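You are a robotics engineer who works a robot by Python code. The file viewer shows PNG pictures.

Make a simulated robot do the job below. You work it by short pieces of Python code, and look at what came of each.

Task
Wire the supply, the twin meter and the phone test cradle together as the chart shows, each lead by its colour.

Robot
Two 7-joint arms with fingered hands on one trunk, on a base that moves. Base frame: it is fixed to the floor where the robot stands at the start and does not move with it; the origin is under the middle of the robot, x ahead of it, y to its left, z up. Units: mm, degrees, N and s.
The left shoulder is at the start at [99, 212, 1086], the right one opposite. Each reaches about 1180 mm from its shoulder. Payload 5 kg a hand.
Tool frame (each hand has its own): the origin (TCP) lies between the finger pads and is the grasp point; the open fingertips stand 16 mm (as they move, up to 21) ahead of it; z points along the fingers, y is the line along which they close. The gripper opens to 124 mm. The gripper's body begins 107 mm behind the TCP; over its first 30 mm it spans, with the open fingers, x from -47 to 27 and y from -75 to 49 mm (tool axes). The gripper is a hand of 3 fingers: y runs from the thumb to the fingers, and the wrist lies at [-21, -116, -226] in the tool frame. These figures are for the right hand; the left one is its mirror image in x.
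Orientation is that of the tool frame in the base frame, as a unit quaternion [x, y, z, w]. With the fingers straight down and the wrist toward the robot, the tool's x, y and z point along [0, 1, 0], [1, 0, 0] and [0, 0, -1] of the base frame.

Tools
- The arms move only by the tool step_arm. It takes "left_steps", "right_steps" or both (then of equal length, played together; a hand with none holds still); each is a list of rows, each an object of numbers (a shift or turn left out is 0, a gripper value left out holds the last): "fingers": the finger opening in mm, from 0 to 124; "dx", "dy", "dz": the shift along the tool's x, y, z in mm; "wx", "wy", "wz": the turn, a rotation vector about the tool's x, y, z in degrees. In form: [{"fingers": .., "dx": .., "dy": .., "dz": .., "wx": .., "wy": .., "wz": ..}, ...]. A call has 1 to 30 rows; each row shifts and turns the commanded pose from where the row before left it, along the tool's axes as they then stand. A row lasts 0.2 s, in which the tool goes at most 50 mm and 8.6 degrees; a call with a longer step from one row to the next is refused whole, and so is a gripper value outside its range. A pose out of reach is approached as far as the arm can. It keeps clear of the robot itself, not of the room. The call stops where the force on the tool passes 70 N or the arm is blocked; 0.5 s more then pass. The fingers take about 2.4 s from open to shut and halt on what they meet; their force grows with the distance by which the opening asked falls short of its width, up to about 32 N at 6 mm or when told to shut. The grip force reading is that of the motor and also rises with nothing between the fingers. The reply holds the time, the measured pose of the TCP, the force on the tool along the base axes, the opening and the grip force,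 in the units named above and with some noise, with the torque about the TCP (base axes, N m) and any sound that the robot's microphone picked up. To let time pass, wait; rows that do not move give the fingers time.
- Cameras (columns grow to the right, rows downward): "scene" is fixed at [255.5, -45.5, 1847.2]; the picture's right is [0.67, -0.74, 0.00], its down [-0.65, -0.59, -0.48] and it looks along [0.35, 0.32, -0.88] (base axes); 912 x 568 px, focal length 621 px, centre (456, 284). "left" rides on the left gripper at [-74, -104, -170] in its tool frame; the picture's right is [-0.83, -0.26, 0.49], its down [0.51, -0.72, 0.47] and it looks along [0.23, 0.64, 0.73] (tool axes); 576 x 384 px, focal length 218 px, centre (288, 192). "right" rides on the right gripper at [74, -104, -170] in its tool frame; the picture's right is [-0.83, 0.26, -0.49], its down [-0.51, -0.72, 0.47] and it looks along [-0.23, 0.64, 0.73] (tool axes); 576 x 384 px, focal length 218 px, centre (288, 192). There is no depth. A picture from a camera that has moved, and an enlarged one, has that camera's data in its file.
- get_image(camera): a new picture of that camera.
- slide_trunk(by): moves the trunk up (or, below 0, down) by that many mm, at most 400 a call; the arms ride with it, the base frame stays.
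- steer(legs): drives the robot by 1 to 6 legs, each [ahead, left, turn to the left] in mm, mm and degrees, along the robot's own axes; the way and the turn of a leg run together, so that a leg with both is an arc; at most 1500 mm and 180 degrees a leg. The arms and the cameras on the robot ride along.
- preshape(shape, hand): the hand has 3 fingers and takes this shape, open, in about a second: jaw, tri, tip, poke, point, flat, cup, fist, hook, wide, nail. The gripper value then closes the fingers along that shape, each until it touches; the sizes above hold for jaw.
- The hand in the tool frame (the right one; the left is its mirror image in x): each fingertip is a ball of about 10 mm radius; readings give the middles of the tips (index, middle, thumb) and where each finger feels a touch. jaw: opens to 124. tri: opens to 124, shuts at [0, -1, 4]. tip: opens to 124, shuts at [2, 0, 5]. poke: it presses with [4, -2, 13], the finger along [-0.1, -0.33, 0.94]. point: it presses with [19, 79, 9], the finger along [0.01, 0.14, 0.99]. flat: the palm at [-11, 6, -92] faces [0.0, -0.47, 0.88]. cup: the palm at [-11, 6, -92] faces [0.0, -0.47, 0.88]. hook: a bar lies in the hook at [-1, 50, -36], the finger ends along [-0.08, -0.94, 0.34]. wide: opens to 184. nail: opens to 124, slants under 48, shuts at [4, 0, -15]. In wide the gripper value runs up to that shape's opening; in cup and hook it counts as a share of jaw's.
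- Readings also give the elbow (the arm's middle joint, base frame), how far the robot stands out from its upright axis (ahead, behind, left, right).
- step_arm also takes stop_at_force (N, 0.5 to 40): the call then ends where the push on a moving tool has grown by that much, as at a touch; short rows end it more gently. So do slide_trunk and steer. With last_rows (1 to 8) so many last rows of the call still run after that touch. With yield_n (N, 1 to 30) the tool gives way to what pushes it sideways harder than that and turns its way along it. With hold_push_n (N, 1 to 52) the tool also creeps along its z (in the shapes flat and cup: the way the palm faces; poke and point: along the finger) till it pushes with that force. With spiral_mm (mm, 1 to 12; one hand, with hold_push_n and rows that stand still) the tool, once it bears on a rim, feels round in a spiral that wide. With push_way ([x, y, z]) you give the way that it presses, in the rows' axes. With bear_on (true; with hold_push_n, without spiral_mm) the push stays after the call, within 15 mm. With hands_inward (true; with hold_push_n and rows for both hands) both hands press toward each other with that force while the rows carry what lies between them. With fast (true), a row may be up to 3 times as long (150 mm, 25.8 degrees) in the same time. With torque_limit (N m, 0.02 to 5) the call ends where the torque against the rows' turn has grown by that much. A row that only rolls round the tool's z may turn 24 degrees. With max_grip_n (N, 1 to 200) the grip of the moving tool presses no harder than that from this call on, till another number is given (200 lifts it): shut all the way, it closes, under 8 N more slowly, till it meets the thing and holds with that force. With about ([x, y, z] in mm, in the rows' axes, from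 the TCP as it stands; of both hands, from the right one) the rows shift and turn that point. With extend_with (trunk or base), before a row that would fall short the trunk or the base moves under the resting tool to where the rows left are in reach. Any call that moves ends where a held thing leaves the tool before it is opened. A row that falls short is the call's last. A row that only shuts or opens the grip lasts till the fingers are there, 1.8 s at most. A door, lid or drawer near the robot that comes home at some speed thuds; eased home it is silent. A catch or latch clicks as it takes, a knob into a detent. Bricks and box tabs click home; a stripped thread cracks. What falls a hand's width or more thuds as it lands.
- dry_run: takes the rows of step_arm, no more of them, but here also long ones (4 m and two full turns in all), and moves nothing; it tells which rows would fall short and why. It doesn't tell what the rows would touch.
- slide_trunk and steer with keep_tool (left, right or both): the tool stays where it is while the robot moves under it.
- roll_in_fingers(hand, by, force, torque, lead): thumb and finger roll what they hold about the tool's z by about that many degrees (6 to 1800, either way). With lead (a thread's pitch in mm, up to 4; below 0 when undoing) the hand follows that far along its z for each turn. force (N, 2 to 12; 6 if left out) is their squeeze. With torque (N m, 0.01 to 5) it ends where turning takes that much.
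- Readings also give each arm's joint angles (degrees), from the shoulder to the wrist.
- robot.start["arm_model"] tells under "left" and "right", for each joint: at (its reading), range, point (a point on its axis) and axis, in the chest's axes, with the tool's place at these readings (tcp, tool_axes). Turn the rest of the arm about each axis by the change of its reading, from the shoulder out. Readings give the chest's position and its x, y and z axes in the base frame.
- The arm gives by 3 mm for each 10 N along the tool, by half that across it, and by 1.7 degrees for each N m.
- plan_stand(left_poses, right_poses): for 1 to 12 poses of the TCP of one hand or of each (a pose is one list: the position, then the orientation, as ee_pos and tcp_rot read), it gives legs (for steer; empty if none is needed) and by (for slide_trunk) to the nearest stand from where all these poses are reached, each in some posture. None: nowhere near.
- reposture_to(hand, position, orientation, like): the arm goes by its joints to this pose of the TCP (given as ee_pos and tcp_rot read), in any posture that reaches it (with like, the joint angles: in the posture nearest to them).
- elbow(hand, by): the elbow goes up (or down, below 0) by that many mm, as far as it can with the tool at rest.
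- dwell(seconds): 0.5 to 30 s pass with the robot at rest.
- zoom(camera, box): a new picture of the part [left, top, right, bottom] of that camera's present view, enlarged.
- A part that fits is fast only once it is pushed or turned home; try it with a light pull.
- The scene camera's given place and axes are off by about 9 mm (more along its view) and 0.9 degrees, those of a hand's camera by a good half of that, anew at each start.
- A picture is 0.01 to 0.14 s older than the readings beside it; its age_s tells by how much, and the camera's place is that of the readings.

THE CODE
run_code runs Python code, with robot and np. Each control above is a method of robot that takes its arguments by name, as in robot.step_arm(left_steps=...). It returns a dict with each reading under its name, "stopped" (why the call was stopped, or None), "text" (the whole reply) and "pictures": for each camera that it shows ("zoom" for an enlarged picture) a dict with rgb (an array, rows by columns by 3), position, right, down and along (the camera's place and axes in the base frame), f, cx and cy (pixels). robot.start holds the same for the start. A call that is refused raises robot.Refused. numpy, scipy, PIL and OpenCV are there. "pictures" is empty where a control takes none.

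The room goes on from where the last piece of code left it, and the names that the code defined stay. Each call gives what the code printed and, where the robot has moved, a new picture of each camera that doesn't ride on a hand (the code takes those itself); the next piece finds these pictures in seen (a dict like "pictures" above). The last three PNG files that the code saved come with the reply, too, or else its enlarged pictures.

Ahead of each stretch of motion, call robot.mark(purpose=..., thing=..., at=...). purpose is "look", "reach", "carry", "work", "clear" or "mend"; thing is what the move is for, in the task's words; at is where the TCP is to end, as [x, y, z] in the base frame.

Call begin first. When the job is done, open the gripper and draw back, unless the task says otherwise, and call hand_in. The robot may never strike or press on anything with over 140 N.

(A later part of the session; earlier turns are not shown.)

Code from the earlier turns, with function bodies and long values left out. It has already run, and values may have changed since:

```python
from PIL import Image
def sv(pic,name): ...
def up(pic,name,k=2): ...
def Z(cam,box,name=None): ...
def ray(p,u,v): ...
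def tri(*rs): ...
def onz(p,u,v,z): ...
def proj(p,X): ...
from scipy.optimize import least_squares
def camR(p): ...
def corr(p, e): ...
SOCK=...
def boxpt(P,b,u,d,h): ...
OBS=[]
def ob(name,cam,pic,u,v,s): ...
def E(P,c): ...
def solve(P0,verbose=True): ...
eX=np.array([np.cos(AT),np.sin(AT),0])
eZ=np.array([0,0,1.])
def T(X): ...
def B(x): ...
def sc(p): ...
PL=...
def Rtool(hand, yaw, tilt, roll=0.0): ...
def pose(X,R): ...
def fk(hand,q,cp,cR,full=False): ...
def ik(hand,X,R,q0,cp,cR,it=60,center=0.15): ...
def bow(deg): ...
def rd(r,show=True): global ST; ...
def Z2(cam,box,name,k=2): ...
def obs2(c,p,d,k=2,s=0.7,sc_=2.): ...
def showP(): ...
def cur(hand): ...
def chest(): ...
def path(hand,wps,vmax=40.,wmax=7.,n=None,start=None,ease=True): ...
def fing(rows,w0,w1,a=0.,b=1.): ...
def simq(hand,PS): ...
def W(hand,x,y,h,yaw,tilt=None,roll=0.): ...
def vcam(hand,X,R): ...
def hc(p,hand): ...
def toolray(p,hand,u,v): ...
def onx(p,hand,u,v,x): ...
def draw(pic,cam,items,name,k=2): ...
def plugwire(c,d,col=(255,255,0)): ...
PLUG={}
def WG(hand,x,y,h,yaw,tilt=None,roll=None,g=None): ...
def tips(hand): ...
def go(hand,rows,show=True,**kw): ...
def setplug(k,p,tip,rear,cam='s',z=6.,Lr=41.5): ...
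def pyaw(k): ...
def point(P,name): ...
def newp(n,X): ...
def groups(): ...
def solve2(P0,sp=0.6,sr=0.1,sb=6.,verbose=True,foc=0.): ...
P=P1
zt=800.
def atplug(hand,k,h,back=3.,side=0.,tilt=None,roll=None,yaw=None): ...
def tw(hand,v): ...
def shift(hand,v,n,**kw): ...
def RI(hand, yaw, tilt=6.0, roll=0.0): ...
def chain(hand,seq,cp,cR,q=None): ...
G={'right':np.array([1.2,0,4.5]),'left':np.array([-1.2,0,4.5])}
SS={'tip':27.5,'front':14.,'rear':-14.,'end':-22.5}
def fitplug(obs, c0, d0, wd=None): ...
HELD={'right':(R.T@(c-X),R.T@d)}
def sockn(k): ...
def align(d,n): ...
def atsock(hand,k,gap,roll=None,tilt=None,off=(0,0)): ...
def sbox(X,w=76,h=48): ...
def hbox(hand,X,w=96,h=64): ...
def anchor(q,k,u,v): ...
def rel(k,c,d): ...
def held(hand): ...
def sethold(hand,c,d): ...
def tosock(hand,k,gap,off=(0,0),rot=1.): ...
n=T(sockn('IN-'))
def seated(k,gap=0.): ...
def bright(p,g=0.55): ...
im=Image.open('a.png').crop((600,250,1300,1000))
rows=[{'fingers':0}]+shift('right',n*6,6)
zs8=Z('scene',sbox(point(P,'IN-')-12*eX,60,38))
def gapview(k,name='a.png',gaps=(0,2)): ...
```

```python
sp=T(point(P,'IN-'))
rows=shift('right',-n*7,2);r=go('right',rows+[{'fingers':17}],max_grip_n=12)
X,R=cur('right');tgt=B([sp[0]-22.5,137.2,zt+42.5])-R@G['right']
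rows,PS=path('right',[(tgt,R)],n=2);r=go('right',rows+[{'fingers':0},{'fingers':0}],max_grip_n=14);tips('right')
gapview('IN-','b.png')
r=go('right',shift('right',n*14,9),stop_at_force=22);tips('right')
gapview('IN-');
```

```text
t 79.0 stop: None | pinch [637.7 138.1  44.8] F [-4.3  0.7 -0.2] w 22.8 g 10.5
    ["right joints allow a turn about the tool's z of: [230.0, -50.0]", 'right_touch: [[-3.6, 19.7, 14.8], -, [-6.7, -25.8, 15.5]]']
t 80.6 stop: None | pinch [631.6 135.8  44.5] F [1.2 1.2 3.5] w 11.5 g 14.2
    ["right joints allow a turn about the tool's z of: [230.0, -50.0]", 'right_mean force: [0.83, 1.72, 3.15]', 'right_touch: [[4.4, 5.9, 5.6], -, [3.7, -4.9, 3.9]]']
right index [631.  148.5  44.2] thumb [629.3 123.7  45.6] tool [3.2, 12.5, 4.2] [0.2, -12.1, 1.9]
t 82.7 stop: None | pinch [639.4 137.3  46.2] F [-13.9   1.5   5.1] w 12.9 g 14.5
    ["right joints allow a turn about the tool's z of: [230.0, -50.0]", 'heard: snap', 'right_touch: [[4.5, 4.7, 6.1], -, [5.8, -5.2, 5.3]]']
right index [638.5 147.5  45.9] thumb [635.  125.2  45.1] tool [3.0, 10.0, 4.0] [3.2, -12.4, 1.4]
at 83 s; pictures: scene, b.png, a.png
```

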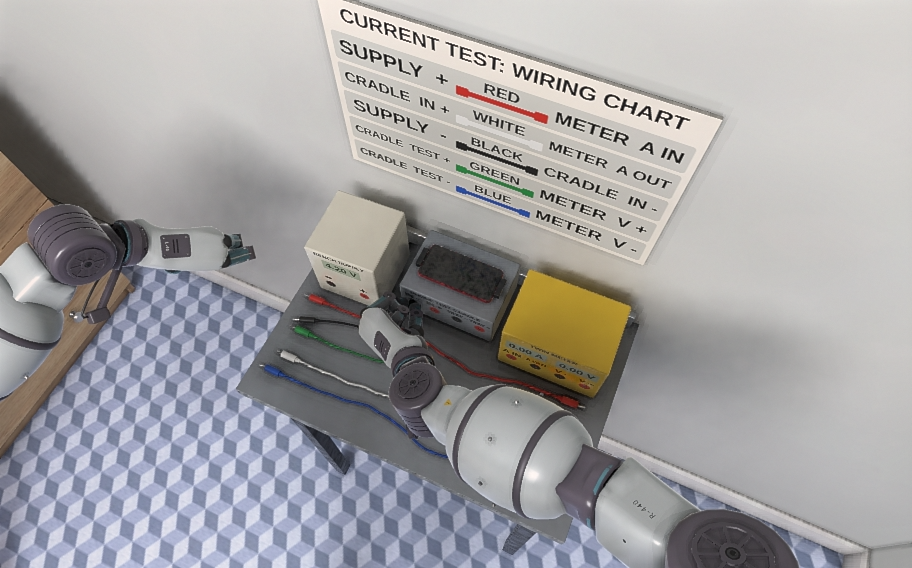

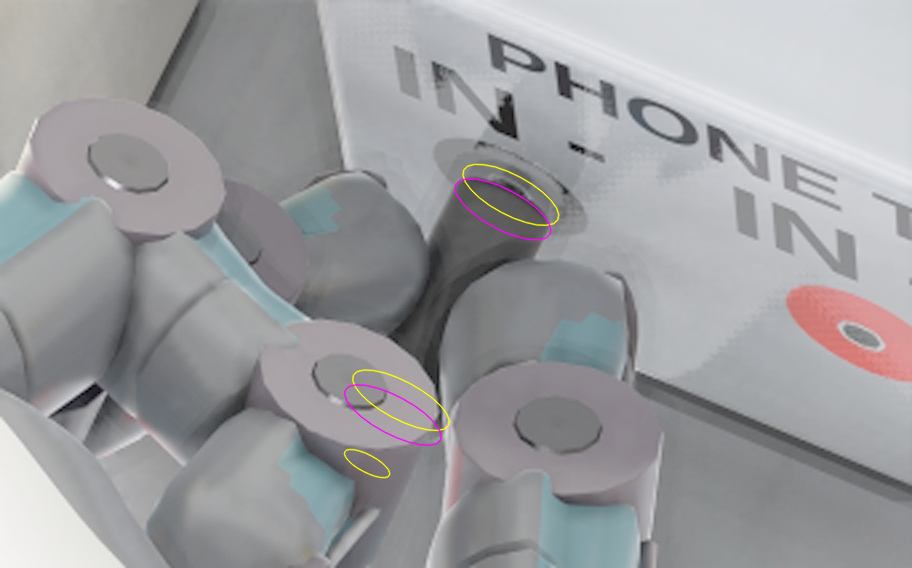

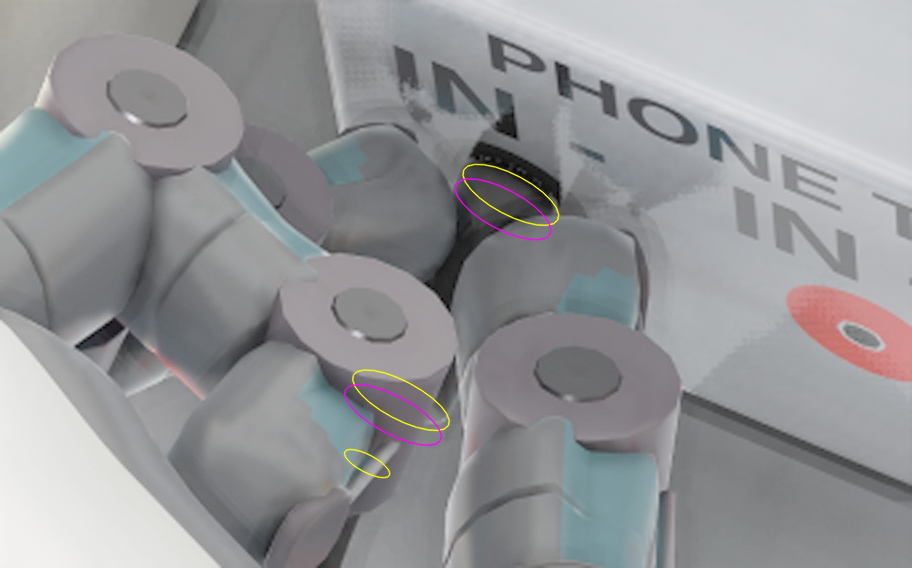

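```python
robot.mark(purpose='work',thing='black lead, pull test at CRADLE IN -',at=list(cur('right')[0]-4*sockn('IN-')))
r=go('right',shift('right',-n*10,4)+[{},{}]);tips('right')
gapview('IN-');
```

```text
t 84.0 stop: None | pinch [637.  136.1  46.9] F [2.2 1.4 3.9] w 12.8 g 13.7
    ["right joints allow a turn about the tool's z of: [230.0, -50.0]", 'right_mean force: [1.72, 2.42, 3.54]', 'right_touch: [[5.6, 4.7, 6.0], -, [5.8, -4.2, 4.2]]']
right index [636.2 146.3  46.7] thumb [632.9 125.5  46.2] tool [3.0, 10.0, 4.0] [2.9, -10.9, 1.4]
at 84 s; pictures: scene, a.png
```

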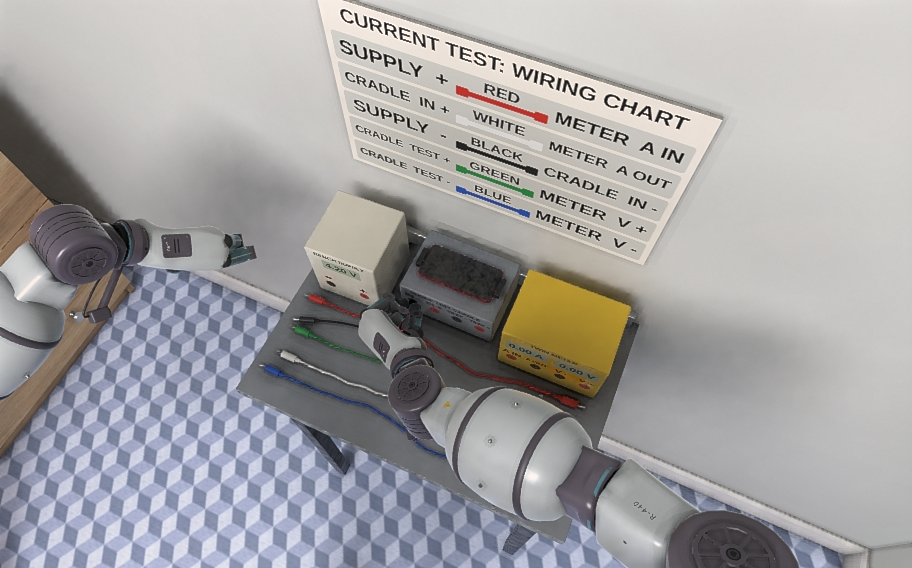

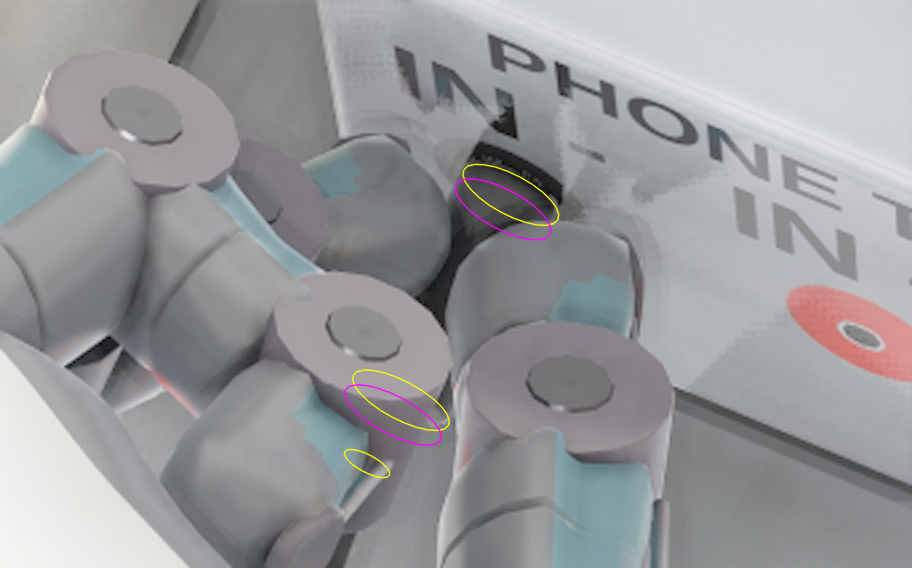

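```python
TILT=58;ROLL=3
def WI(hand,x,y,h,yaw,w,tilt=None,roll=None):
    # pose that puts the index tip's middle at x,y,h for opening w
    g=np.array([2.2 if hand=='right' else -2.2,w/2+10,5.])
    return WG(hand,x,y,h,yaw,tilt,roll,g)
robot.mark(purpose='clear',thing='black lead at CRADLE IN -',at=list(B([590,125,zt+95])))
r=go('right',shift('right',-n*1.0,1)+[{'fingers':18}])
wA=WI('right',606,-179,34,-35,26,55)
rows,PS=path('right',[WG('right',618,136,66,0,55,5),WG('right',585,95,100,-3,52),WG('right',572,-120,85,-25,52),wA],vmax=32,wmax=6);fing(rows,18,26,0.3,0.6);print(len(rows));simq('right',PS)
robot.mark(purpose='reach',thing='red lead, right plug',at=list(wA[0]))
r=go('right',rows);tips('right')
zr5=Z2('right',[200,150,370,290],'a.png')
zs8=Z('scene',sbox(PLUG['rR'][0],100,64),'b.png')
gapview('IN-','c.png');
```

```text
t 85.2 stop: None | pinch [634.7 136.   45.3] F [-0.6  0.2  0.6] w 16.9 g 0.0
    ["right joints allow a turn about the tool's z of: [230.0, -50.0]", 'right_touch: [[5.7, 7.1, 6.2], -, -]']
16
right margins [36, 36, 34, 31, 29, 28, 26, 25, 24, 23, 23, 23, 25, 26, 28, 30] q [ 74.  58. -93. 114. -16. -50.  32.] elbow [ 169. -547. 1154.]
t 88.9 stop: None | pinch [ 593.4 -198.9   33.7] F [-0.5 -0.3  0. ] w 24.0 g 0.1
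    ["right joints allow a turn about the tool's z of: [230.0, -230.0]"]
right index [ 606.5 -180.8   34.3] thumb [ 579.4 -218.6   34.3] tool [1.5, 22.4, 5.1] [-0.3, -24.1, 3.2]
at 89 s; pictures: scene, a.png, b.png, c.png
```

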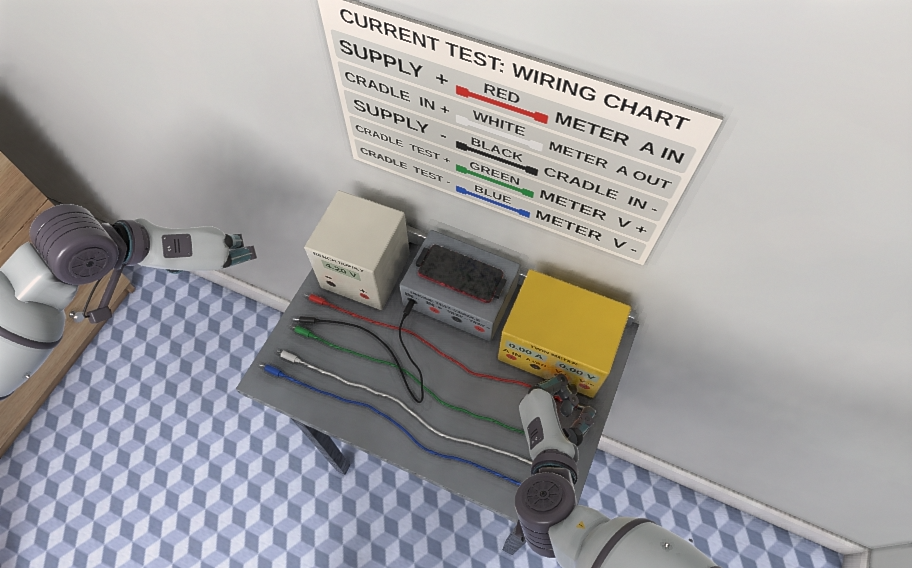

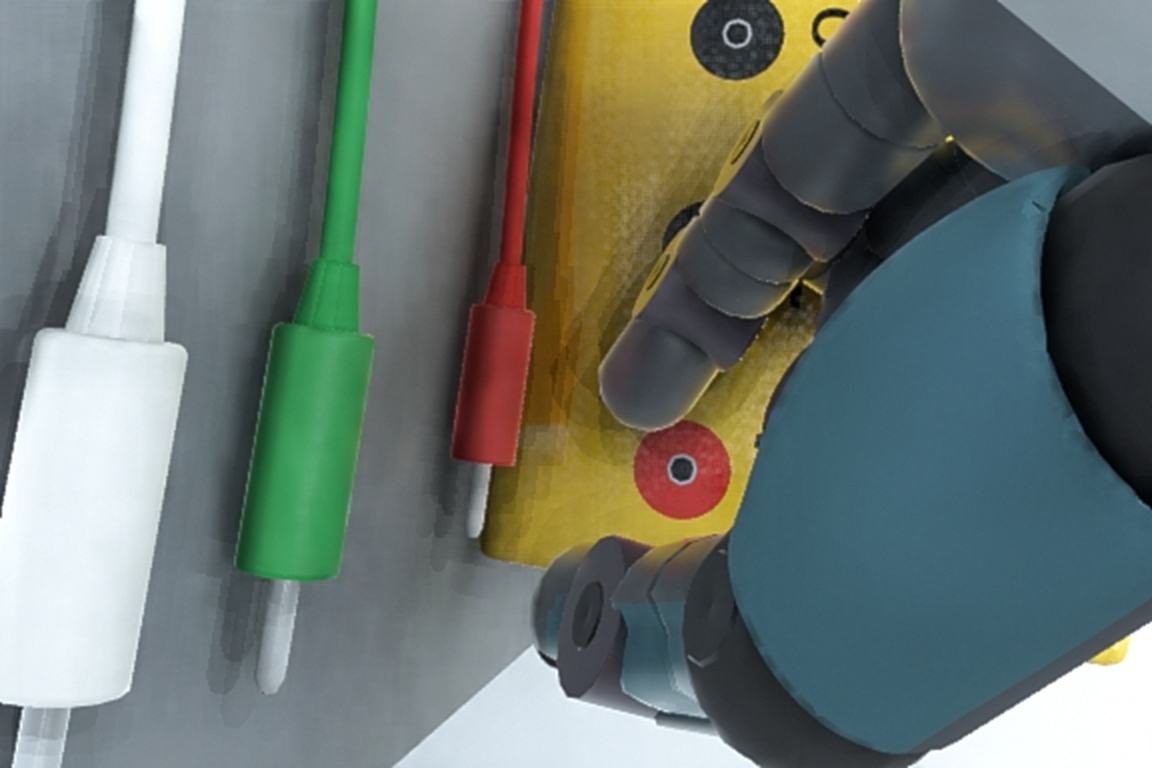

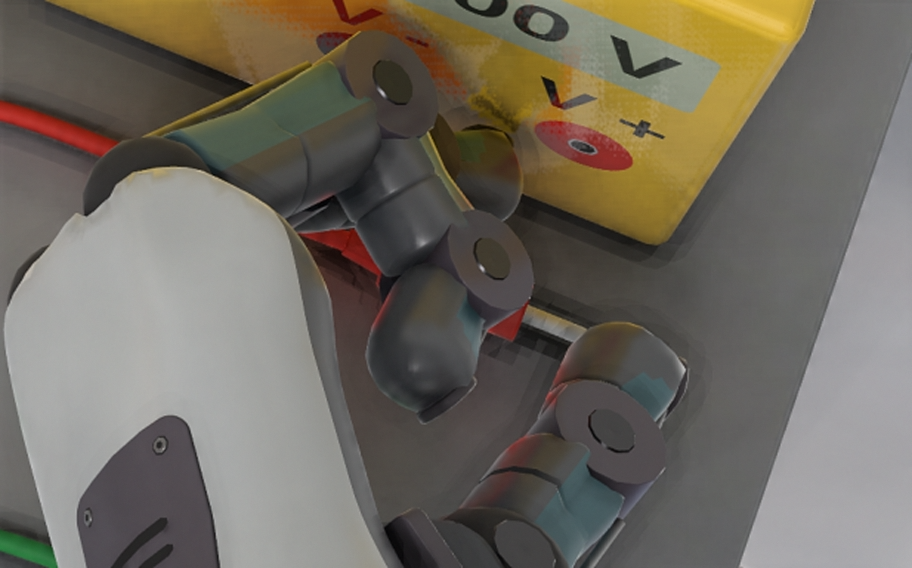

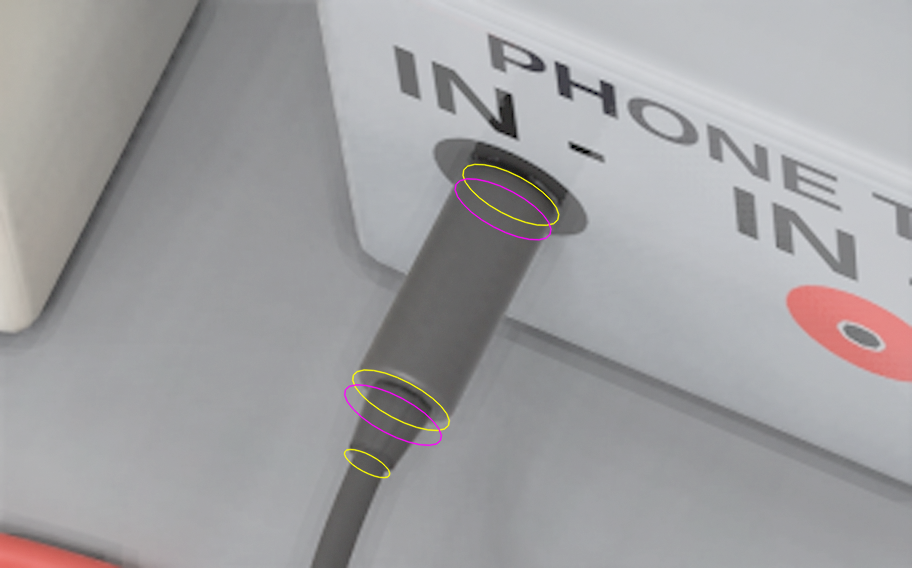

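```python
obs2('r',zr5,{'AOUT':(737,34),'V+':(682,469)})
ob('p:rR','r',zr5,474/2,537/2,1.5);ob('p:gR','r',zr5,268/2,692/2,2.);ob('p:rRe','r',zr5,512/2,264/2,1.5);ob('p:gRe','r',zr5,338/2,262/2,2.)
ob('V+','s',zs8,583,147,2.)
OBS=[o for o in OBS if o[0]!='f1']
P3,sd=solve2(P,sp=1.0,sr=0.12)
for k in SOCK: print(k,T(point(P3,k)),T(point(P,k)))
q=hc(zr5,'right')
print('V+ resid',proj(q,point(P,'V+'))*2-[682,469],q['f'])
```

```text
cost 43.9
big S- l [-0.2 -3.4]
s [ 1.7  3.8 -2.3 -0.7  0.4  0.3] -0.0
l [ 1.1 -0.   9.2 -0.  -0.3 -0.2] 0.0
r [-5.1 -0.6  0.8 -0.4 -0.1  0.1] -0.0
base [np.float64(-0.68), np.float64(-1.54), np.float64(0.3), np.float64(-0.0)] zt 800.2
0 l [ 0.4 -0.  -0.3  0.1 -0.1  0.1]
1 r [-0.5 -0.   0.3 -0.   0.  -0. ]
2 l [-0.2 -0.1  0.3 -0.1 -0.1 -0. ]
3 r [-0.6  0.3 -0.1  0.   0.  -0.1]
4 r [ 0.2 -0.8 -0.6 -0.   0.  -0.1]
5 l [ 0.1  0.2 -0.3  0.1  0.   0.1]
6 r [ 0.8  0.9  1.   0.  -0.1  0. ]
7 r [-0.3 -0.2 -0.9 -0.1  0.  -0. ]
S- [623.4 288.  840. ] [625.3 287.9 839.7]
S+ [624.6 219.9 840. ] [626.8 219.8 839.7]
IN- [649.2 135.8 840.4] [651.5 135.8 840.4]
IN+ [648.5  91.8 840.4] [651.   91.7 840.4]
T- [647.7  47.9 840.4] [650.4  47.9 840.4]
T+ [647.    3.9 840.4] [649.8   3.8 840.4]
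AIN [620.  -66.  839.9] [623.1 -66.1 839.9]
AOUT [ 619.7 -110.2  839.9] [ 623.  -110.3  839.9]
V- [ 619.5 -154.3  839.9] [ 622.9 -154.6  839.9]
V+ [ 619.3 -198.3  839.9] [ 622.8 -198.5  839.9]
V+ resid [-9.9 13.3] 597.0
at 89 s; pictures: none, as the robot has not moved
```

```python
P=P3
for k,(p,*uv) in PL.items():
    X=[onz(sc(p),u,v,zt+6) for u,v in uv];d=X[0]-X[3];PLUG[k]=((X[1]+X[2])/2,d/np.linalg.norm(d));print(k,T(PLUG[k][0]),round(pyaw(k),1))
wps=[WI('right',606,-179,19,-35,24,55),WI('right',603,-179,15,-37,24,55),WI('right',596,-179,13,-48,24,56),WI('right',587,-178,12.5,-64,24,57),WI('right',578,-177,12.5,-80,24,58)]
robot.mark(purpose='work',thing='red lead, right plug, drawn clear of the meter',at=list(wps[-1][0]))
rows,PS=path('right',wps,vmax=4,wmax=4.5,ease=False);print(len(rows))
r=go('right',rows,stop_at_force=7);tips('right')
zr5=Z2('right',[200,150,370,290],'a.png')
zs8=Z('scene',sbox(PLUG['rR'][0]-25*eX,100,64),'b.png')
```

```text
rL [597.5 309.9 806. ] 90.1
kL [558.1 307.7 806. ] 89.4
gL [529.8 302.3 806. ] 88.8
wL [478.4 300.4 806. ] 89.8
bL [444.  313.6 806. ] 89.6
rR [ 595.2 -186.7  806. ] -89.8
kR [ 549.5 -188.9  806. ] -90.7
gR [ 515.3 -194.1  806. ] -91.4
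wR [ 472.6 -196.5  806. ] -90.2
bR [ 433.1 -182.8  806. ] -90.8
15
t 92.3 stop: None | pinch [ 556.3 -180.6   13. ] F [-0.7 -0.7  0. ] w 23.7 g 0.0
    ["right joints allow a turn about the tool's z of: [20.0, -210.0]"]
right index [ 579.5 -177.1   12.6] thumb [ 532.5 -184.5   13.7] tool [2.2, 23.4, 5.9] [-0.3, -24.1, 3.2]
at 93 s; pictures: scene, a.png, b.png
```

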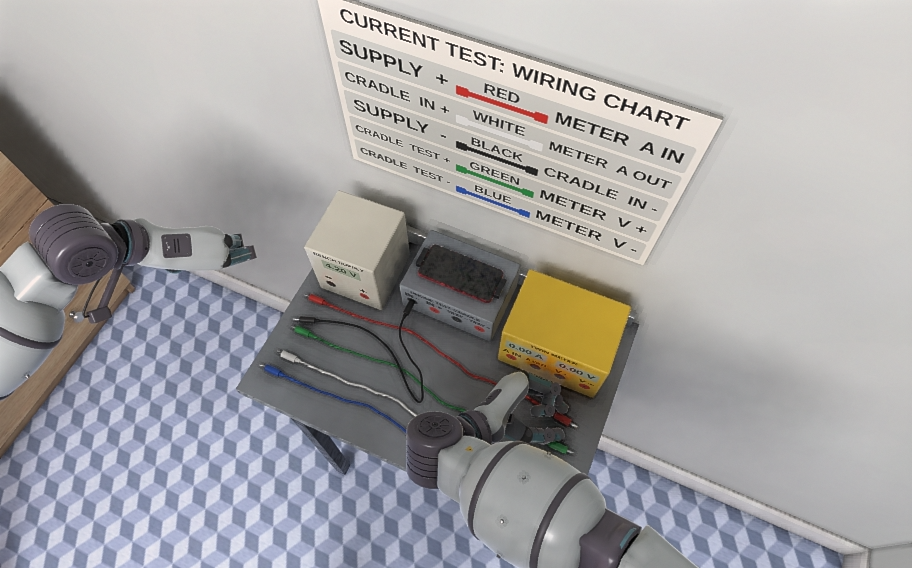

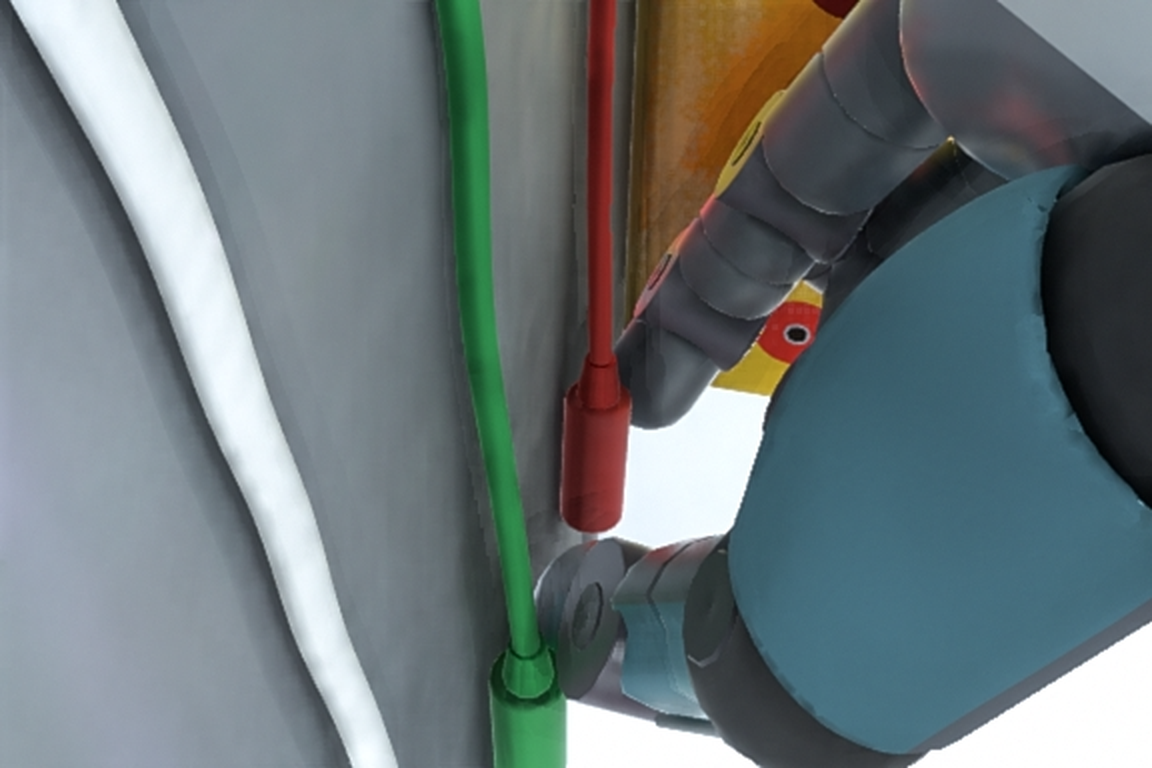

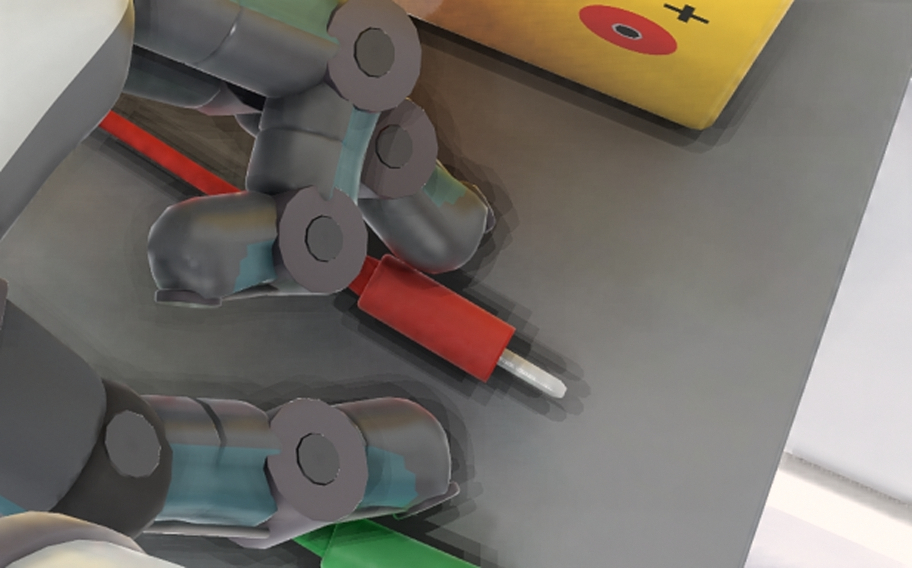

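```python
setplug('rR',zs8,(566,393),(371,281))
def grasp(hand,wps,w=16,press=8,grip=6,lift=12,vmax=3):
    rows,PS=path(hand,wps,vmax=vmax,wmax=4.5,ease=False)
    for x in rows: x['fingers']=w
    r=go(hand,rows,stop_at_force=7);tips(hand)
    return r
def shut(hand,press=7,grip=6,lift=12):
    r=go(hand,[{},{},{'fingers':0},{'fingers':0},{'fingers':0}],max_grip_n=grip,hold_push_n=press,push_way=tw(hand,-eZ));tips(hand)
    r=go(hand,shift(hand,[0,0,lift],2));tips(hand);return r
yw=pyaw('rR')+2
robot.mark(purpose='reach',thing='red lead, right plug',at=list(atplug('right','rR',10,6.5,-5,yaw=yw)[0]))
grasp('right',[atplug('right','rR',13,6.5,-5,yaw=yw),atplug('right','rR',3,6.5,-5,yaw=yw)],w=17)
zs8=Z('scene',sbox(PLUG['rR'][0],90,56),'b.png')
```

```text
rR [ 563.  -184.4    6. ] yaw -98.2 len 41.6
t 95.0 stop: stopped in row 7 (right hand): the force on the tool changed by as much as was asked; the commanded pose now lies on the row's line, as far along as the tool got | pinch [ 558.4 -177.4   10.1] F [-0.2  1.   1.1] w 17.1 g 1.5
    ["right joints allow a turn about the tool's z of: [0.0, -190.0]", "stopped in row 7 (right hand): the force on the tool changed by as much as was asked; the commanded pose now lies on the row's line, as far along as the tool got"]
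right index [ 574.  -179.5    8.8] thumb [ 540.  -174.9   10.9] tool [2.8, 15.7, 5.9] [0.0, -18.5, 3.2]
at 95 s; pictures: scene, b.png
```

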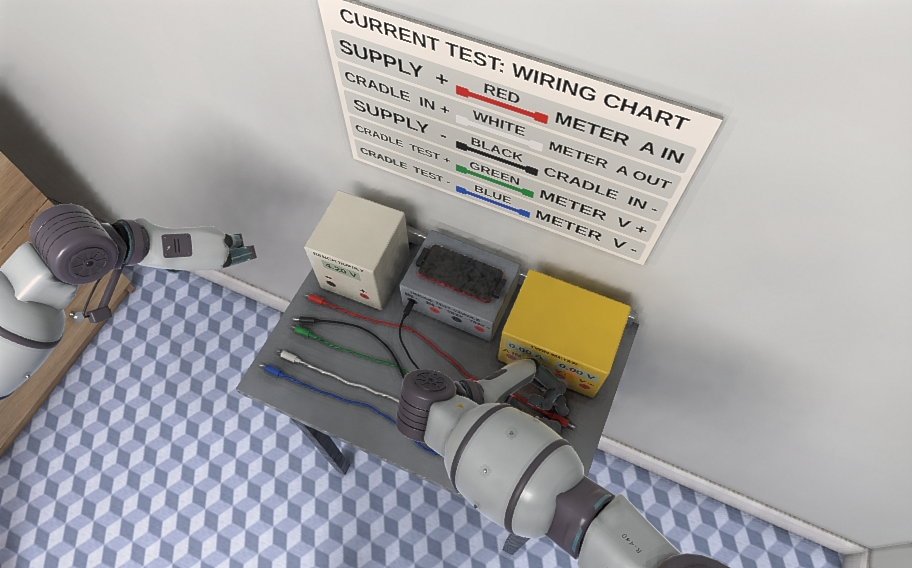

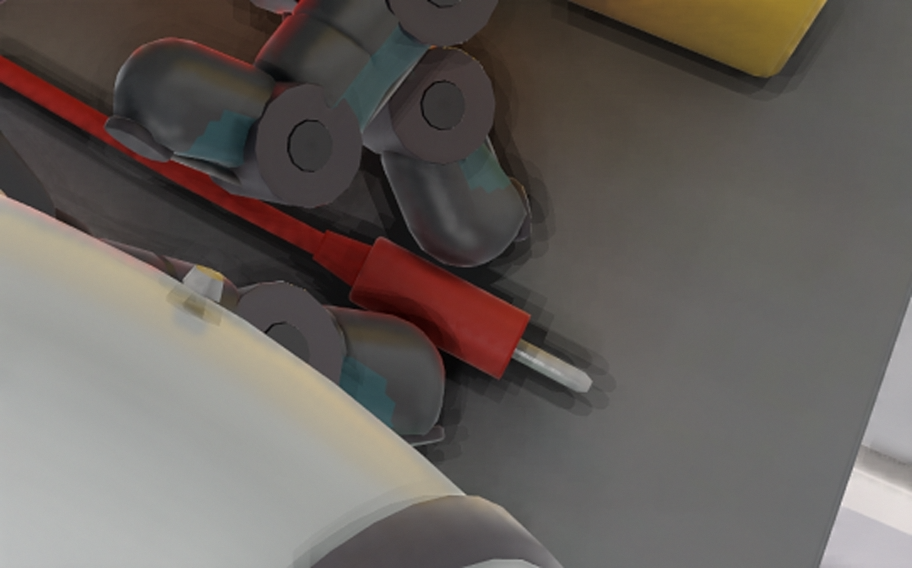

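```python
shut('right')
zr5=Z2('right',[240,190,350,270],'a.png')
zs8=Z('scene',sbox(PLUG['rR'][0],90,56),'b.png')
```

```text
t 96.5 stop: None | pinch [ 561.  -175.2   10.6] F [ 3.  -0.8  8.2] w 11.9 g 6.0
    ["right joints allow a turn about the tool's z of: [0.0, -190.0]", 'right_mean force: [1.21, 0.06, 6.61]', 'right_touch: [[6.6, 15.0, 15.0], -, [3.2, -6.1, 6.6]]']
right index [ 574.8 -176.8   10.1] thumb [ 547.5 -172.9   12.4] tool [2.3, 13.9, 5.3] [-0.6, -13.5, 2.4]
t 97.4 stop: None | pinch [ 559.2 -177.9   18.6] F [-0.5  0.6 -0.6] w 8.9 g 3.1
    ["right joints allow a turn about the tool's z of: [0.0, -190.0]", 'right_touch: [[3.4, 5.0, 6.3], -, [3.8, -6.4, 5.0]]']
right index [ 572.3 -178.9   17.8] thumb [ 544.2 -175.8   19.6] tool [2.7, 13.1, 4.9] [-0.1, -15.1, 3.2]
at 97 s; pictures: scene, a.png, b.png
```

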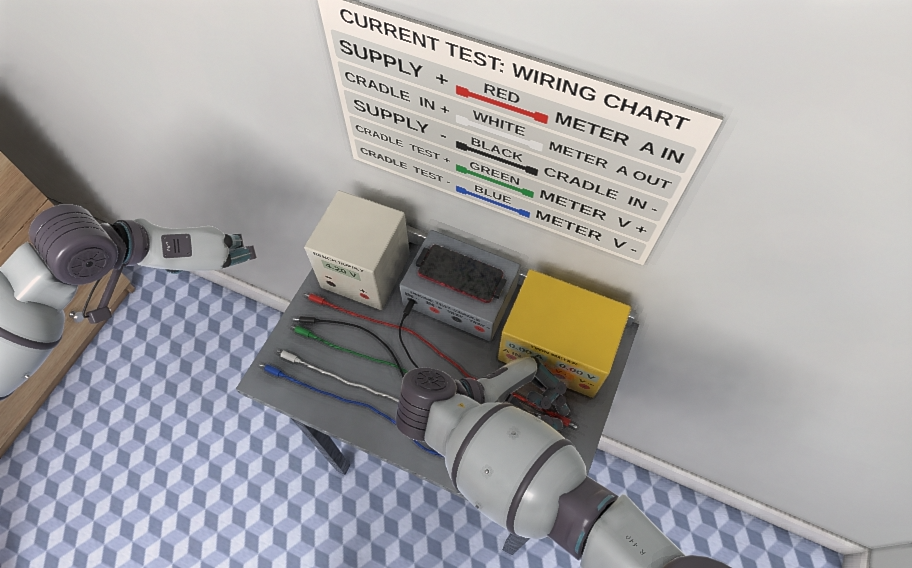

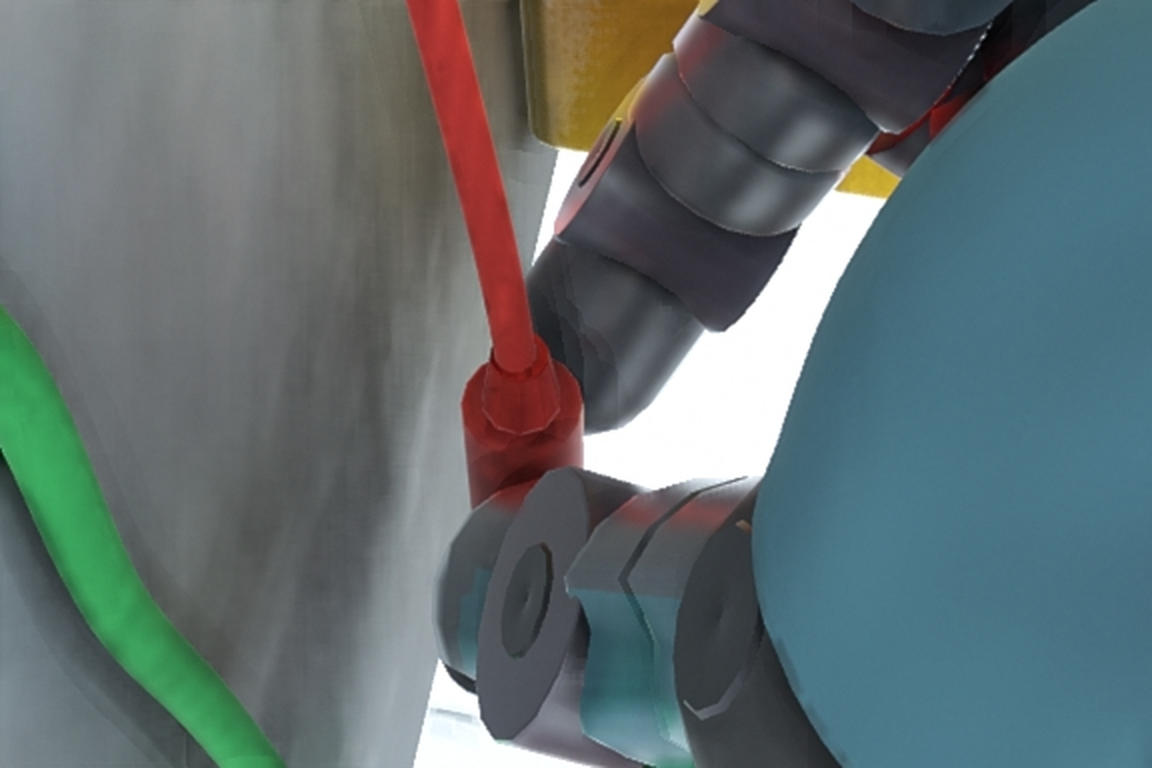

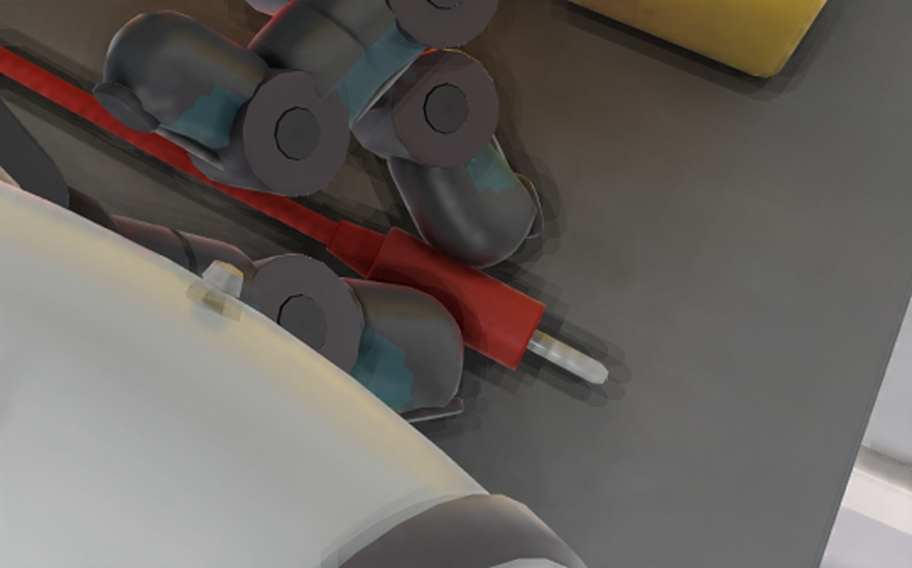

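```python
q=hc(zr5,'right');s_=sc(zs8);X,R=cur('right')
c,d=fitplug([(s_,'tip',607,379,3),(s_,'front',528,337,3),(s_,'rear',380,254,4),(s_,'end',331,233,5),(q,'end',517/2,357/2,2),(q,'rear',523/2,401/2,2)],X+R@G['right'],PLUG['rR'][1])
sethold('right',c,d);print(HELD['right'][0],np.round(HELD['right'][1]*100))
w=atsock('right','AIN',7)
rows,PS=path('right',[WG('right',553,-172,42,-88),WG('right',555,-115,52,-42),w],vmax=24,wmax=6);print(len(rows));simq('right',PS)
robot.mark(purpose='carry',thing='red lead to METER A IN',at=list(w[0]))
r=go('right',rows);tips('right');rel('AIN',*held('right'))
def views(hand,k):
    global zh,zs
    zh=Z2(hand,[225,180,345,275] if hand=='right' else [231,180,351,275],'a.png')
    zs=Z('scene',sbox(point(P,k)-24*eX,72,45),'c.png')
views('right','AIN')
```

```text
plug centre [ 558.1 -182.6   15.6] tip [ 555.4 -209.9   16.4] yaw -95.6 pitch 1.7 res [-0.2 -0.5  1.   0.8 -0.9  1.6 -0.2  0.8  0.5 -1.   0.2 -0.3]
[ 1.2 -0.7 10.1] [-56.   1.  83.]
20
right margins [2, 3, 5, 8, 10, 14, 18, 23, 27, 26, 25, 25, 25, 25, 26, 27, 28, 30, 31, 32] q [ 80.  55. -99. 112. -19. -20.  23.] elbow [ 196. -533. 1168.]
t 101.9 stop: None | pinch [581.9 -63.9  43.9] F [ 0.5 -0.2  0.1] w 6.2 g 3.3
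    ["right joints allow a turn about the tool's z of: [270.0, -40.0]", 'right_touch: [[4.6, 5.2, 5.8], -, [3.3, -4.8, 5.6]]']
right index [582.6 -50.7  43.1] thumb [580.2 -78.1  44.7] tool [2.1, 13.1, 5.6] [0.8, -14.2, 2.6]
tip gap 5.9 left 1.2 up 0.9 | yaw -0.1 pitch 0.0
at 102 s; pictures: scene, a.png, c.png
```

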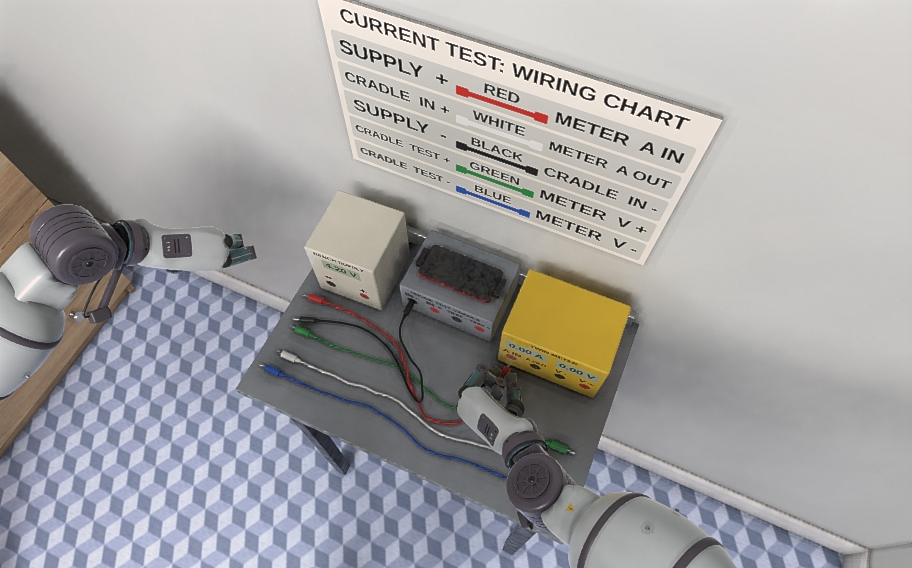

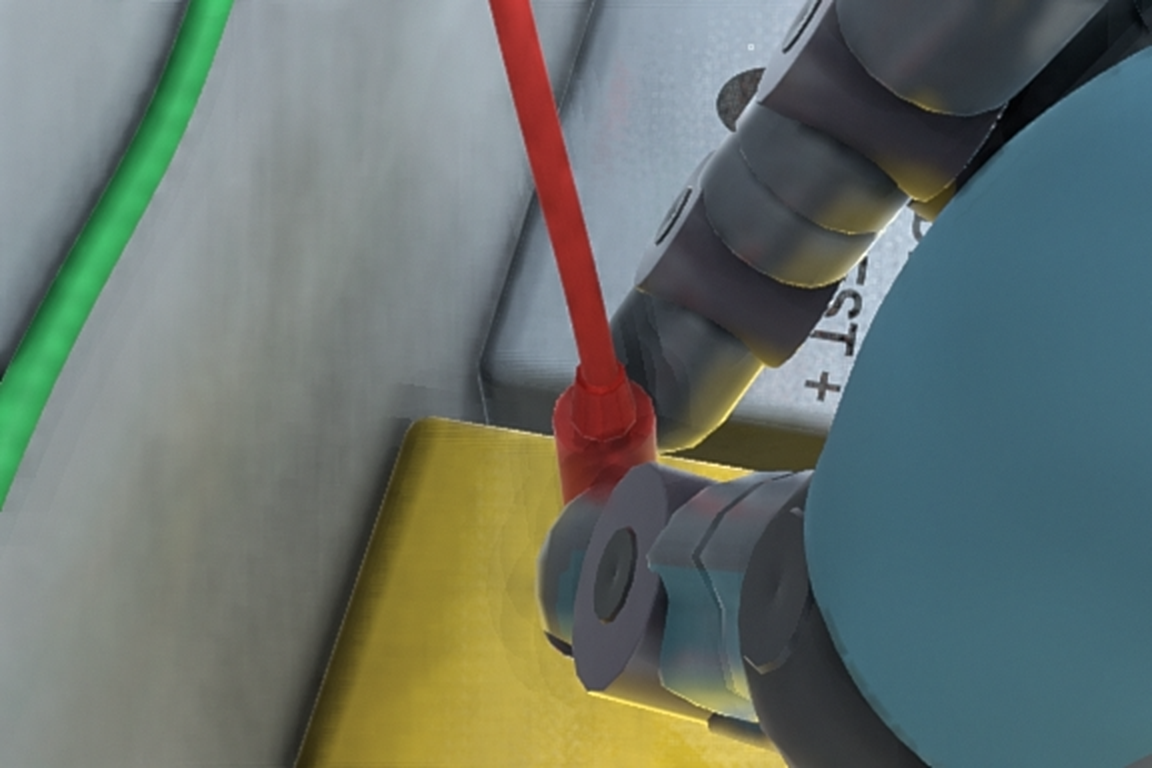

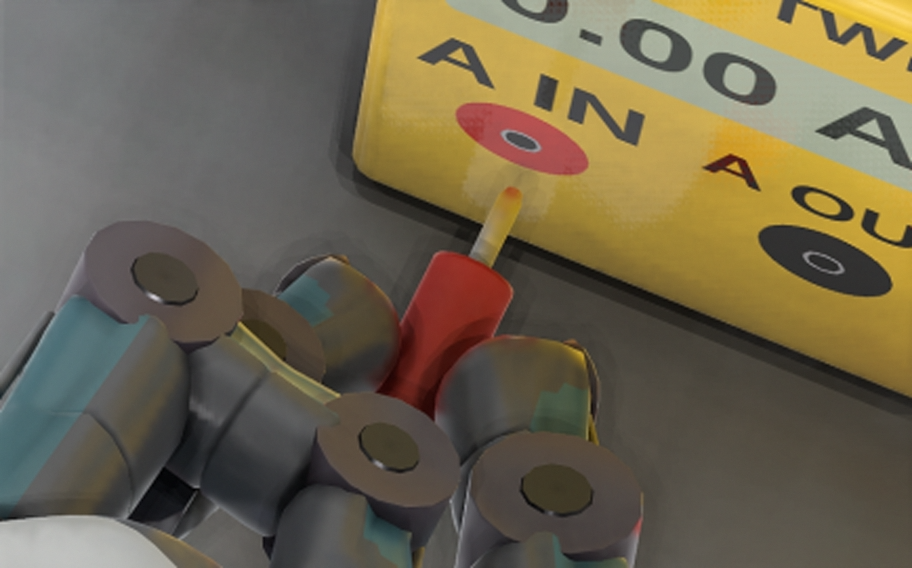

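```python
def fitplug(obs,c0,d0,wd=None,edges=()):
    d0=d0/np.linalg.norm(d0);a=np.cross(d0,eZ);a/=np.linalg.norm(a);b=np.cross(a,d0)
    def un(x): d=d0+a*x[3]+b*x[4];return c0+x[:3],d/np.linalg.norm(d)
    def res(x):
        c,d=un(x);r=[]
        for q,n,u,v,s in obs: r+=list((proj(q,c+d*SS[n])-[u,v])/s)
        for q,u,v,s in edges:
            o,e=ray(q,u,v);m=np.cross(e,d);r.append((abs((c-o)@m)/np.linalg.norm(m)-RB)/s)
        return np.r_[r,x[:3]/20,x[3:]/(wd or 0.3)]
    o=least_squares(res,np.zeros(5));c,d=un(o.x);dd=T(d)
    print('plug centre',T(c)-[0,0,zt],'tip',T(c+27.5*d)-[0,0,zt],'yaw %.1f pitch %.1f'%(np.degrees(np.arctan2(dd[1],dd[0])),np.degrees(np.arcsin(dd[2]))),'res',o.fun[:-5].round(1))
    return c,d
RB=6.0
def hobs(q,**k): return [(q,n,u/2,v/2,1.5) for n,(u,v) in k.items()]
def hedge(q,*uv): return [(q,u/2,v/2,0.15) for u,v in uv]
s_=anchor(sc(zs),'AIN',520,140);q=hc(zh,'right')
c,d=fitplug([(s_,'tip',514,187,2),(s_,'front',474,272,3)]+hobs(q,end=(602,376),rear=(604,418)),*held('right'),edges=hedge(q,(553,425),(564,498),(655,420),(657,455)))
rel('AIN',c,d)
draw(zh,'right',plugwire(c,d)+[([point(P,k)],(0,255,255)) for k in ('T-','T+','AIN')]+[([boxpt(P,'M',0,0,40),boxpt(P,'M',0,0,0),boxpt(P,'M',100,0,0)],(0,255,255))],'a.png')
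```

```text
anchor px [-1.9  1.6] mm [-0.3  0.2]
plug centre [586.4 -66.4  38.1] tip [613.9 -67.5  38.3] yaw -2.3 pitch 0.4 res [-0.1 -0.   0.2 -0.1 -0.8 -0.  -0.1 -0.1 -0.1 -0.7 -0.5 -0.7]
tip gap 6.1 left -1.6 up -1.6 | yaw -2.0 pitch 0.4
at 102 s; pictures: a.png
```

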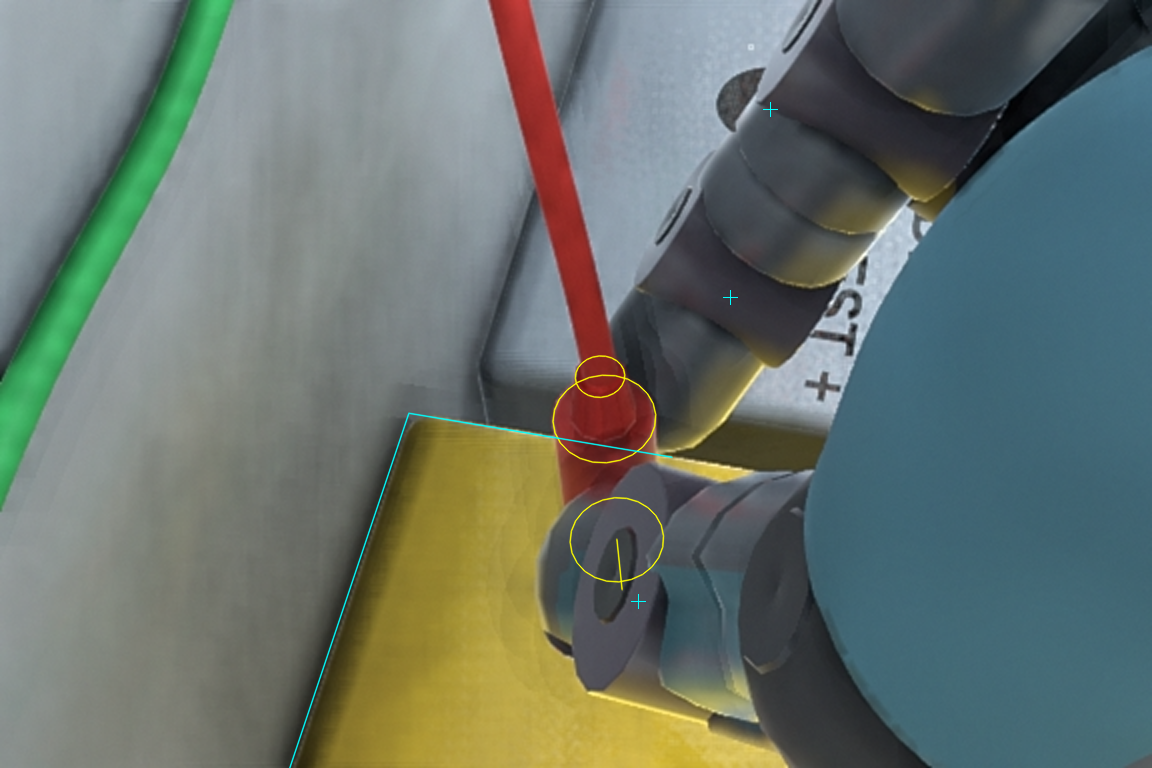

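```python
def feed(hand,k,depth=12,off=(0,0)):
    w=tosock(hand,k,3.,off);n=sockn(k)
    robot.mark(purpose='work',thing='plug into socket '+k,at=list(w[0]+16*n))
    rows,PS=path(hand,[w],n=2);d=w[1].T@n*(depth+3)/7
    rows+=[dict(dx=float(d[0]),dy=float(d[1]),dz=float(d[2])) for i in range(7)]
    r=go(hand,rows,stop_at_force=4.5);tips(hand);rel(k,*held(hand));return r
sethold('right',c,d)
feed('right','AIN')
views('right','AIN')
```

```text
t 104.7 stop: None | pinch [599.  -62.9  45.7] F [-3.  -1.7  1.9] w 5.2 g 5.9
    ["right joints allow a turn about the tool's z of: [270.0, -40.0]", 'right_touch: [[6.2, 4.2, 8.6], -, [3.8, -5.5, 7.1]]']
right index [597.7 -52.2  43.9] thumb [598.  -73.6  47.4] tool [3.7, 10.7, 4.9] [0.0, -10.5, 2.3]
tip gap -11.1 left 0.7 up -0.1 | yaw 0.2 pitch -0.1
at 105 s; pictures: scene, a.png, c.png
```

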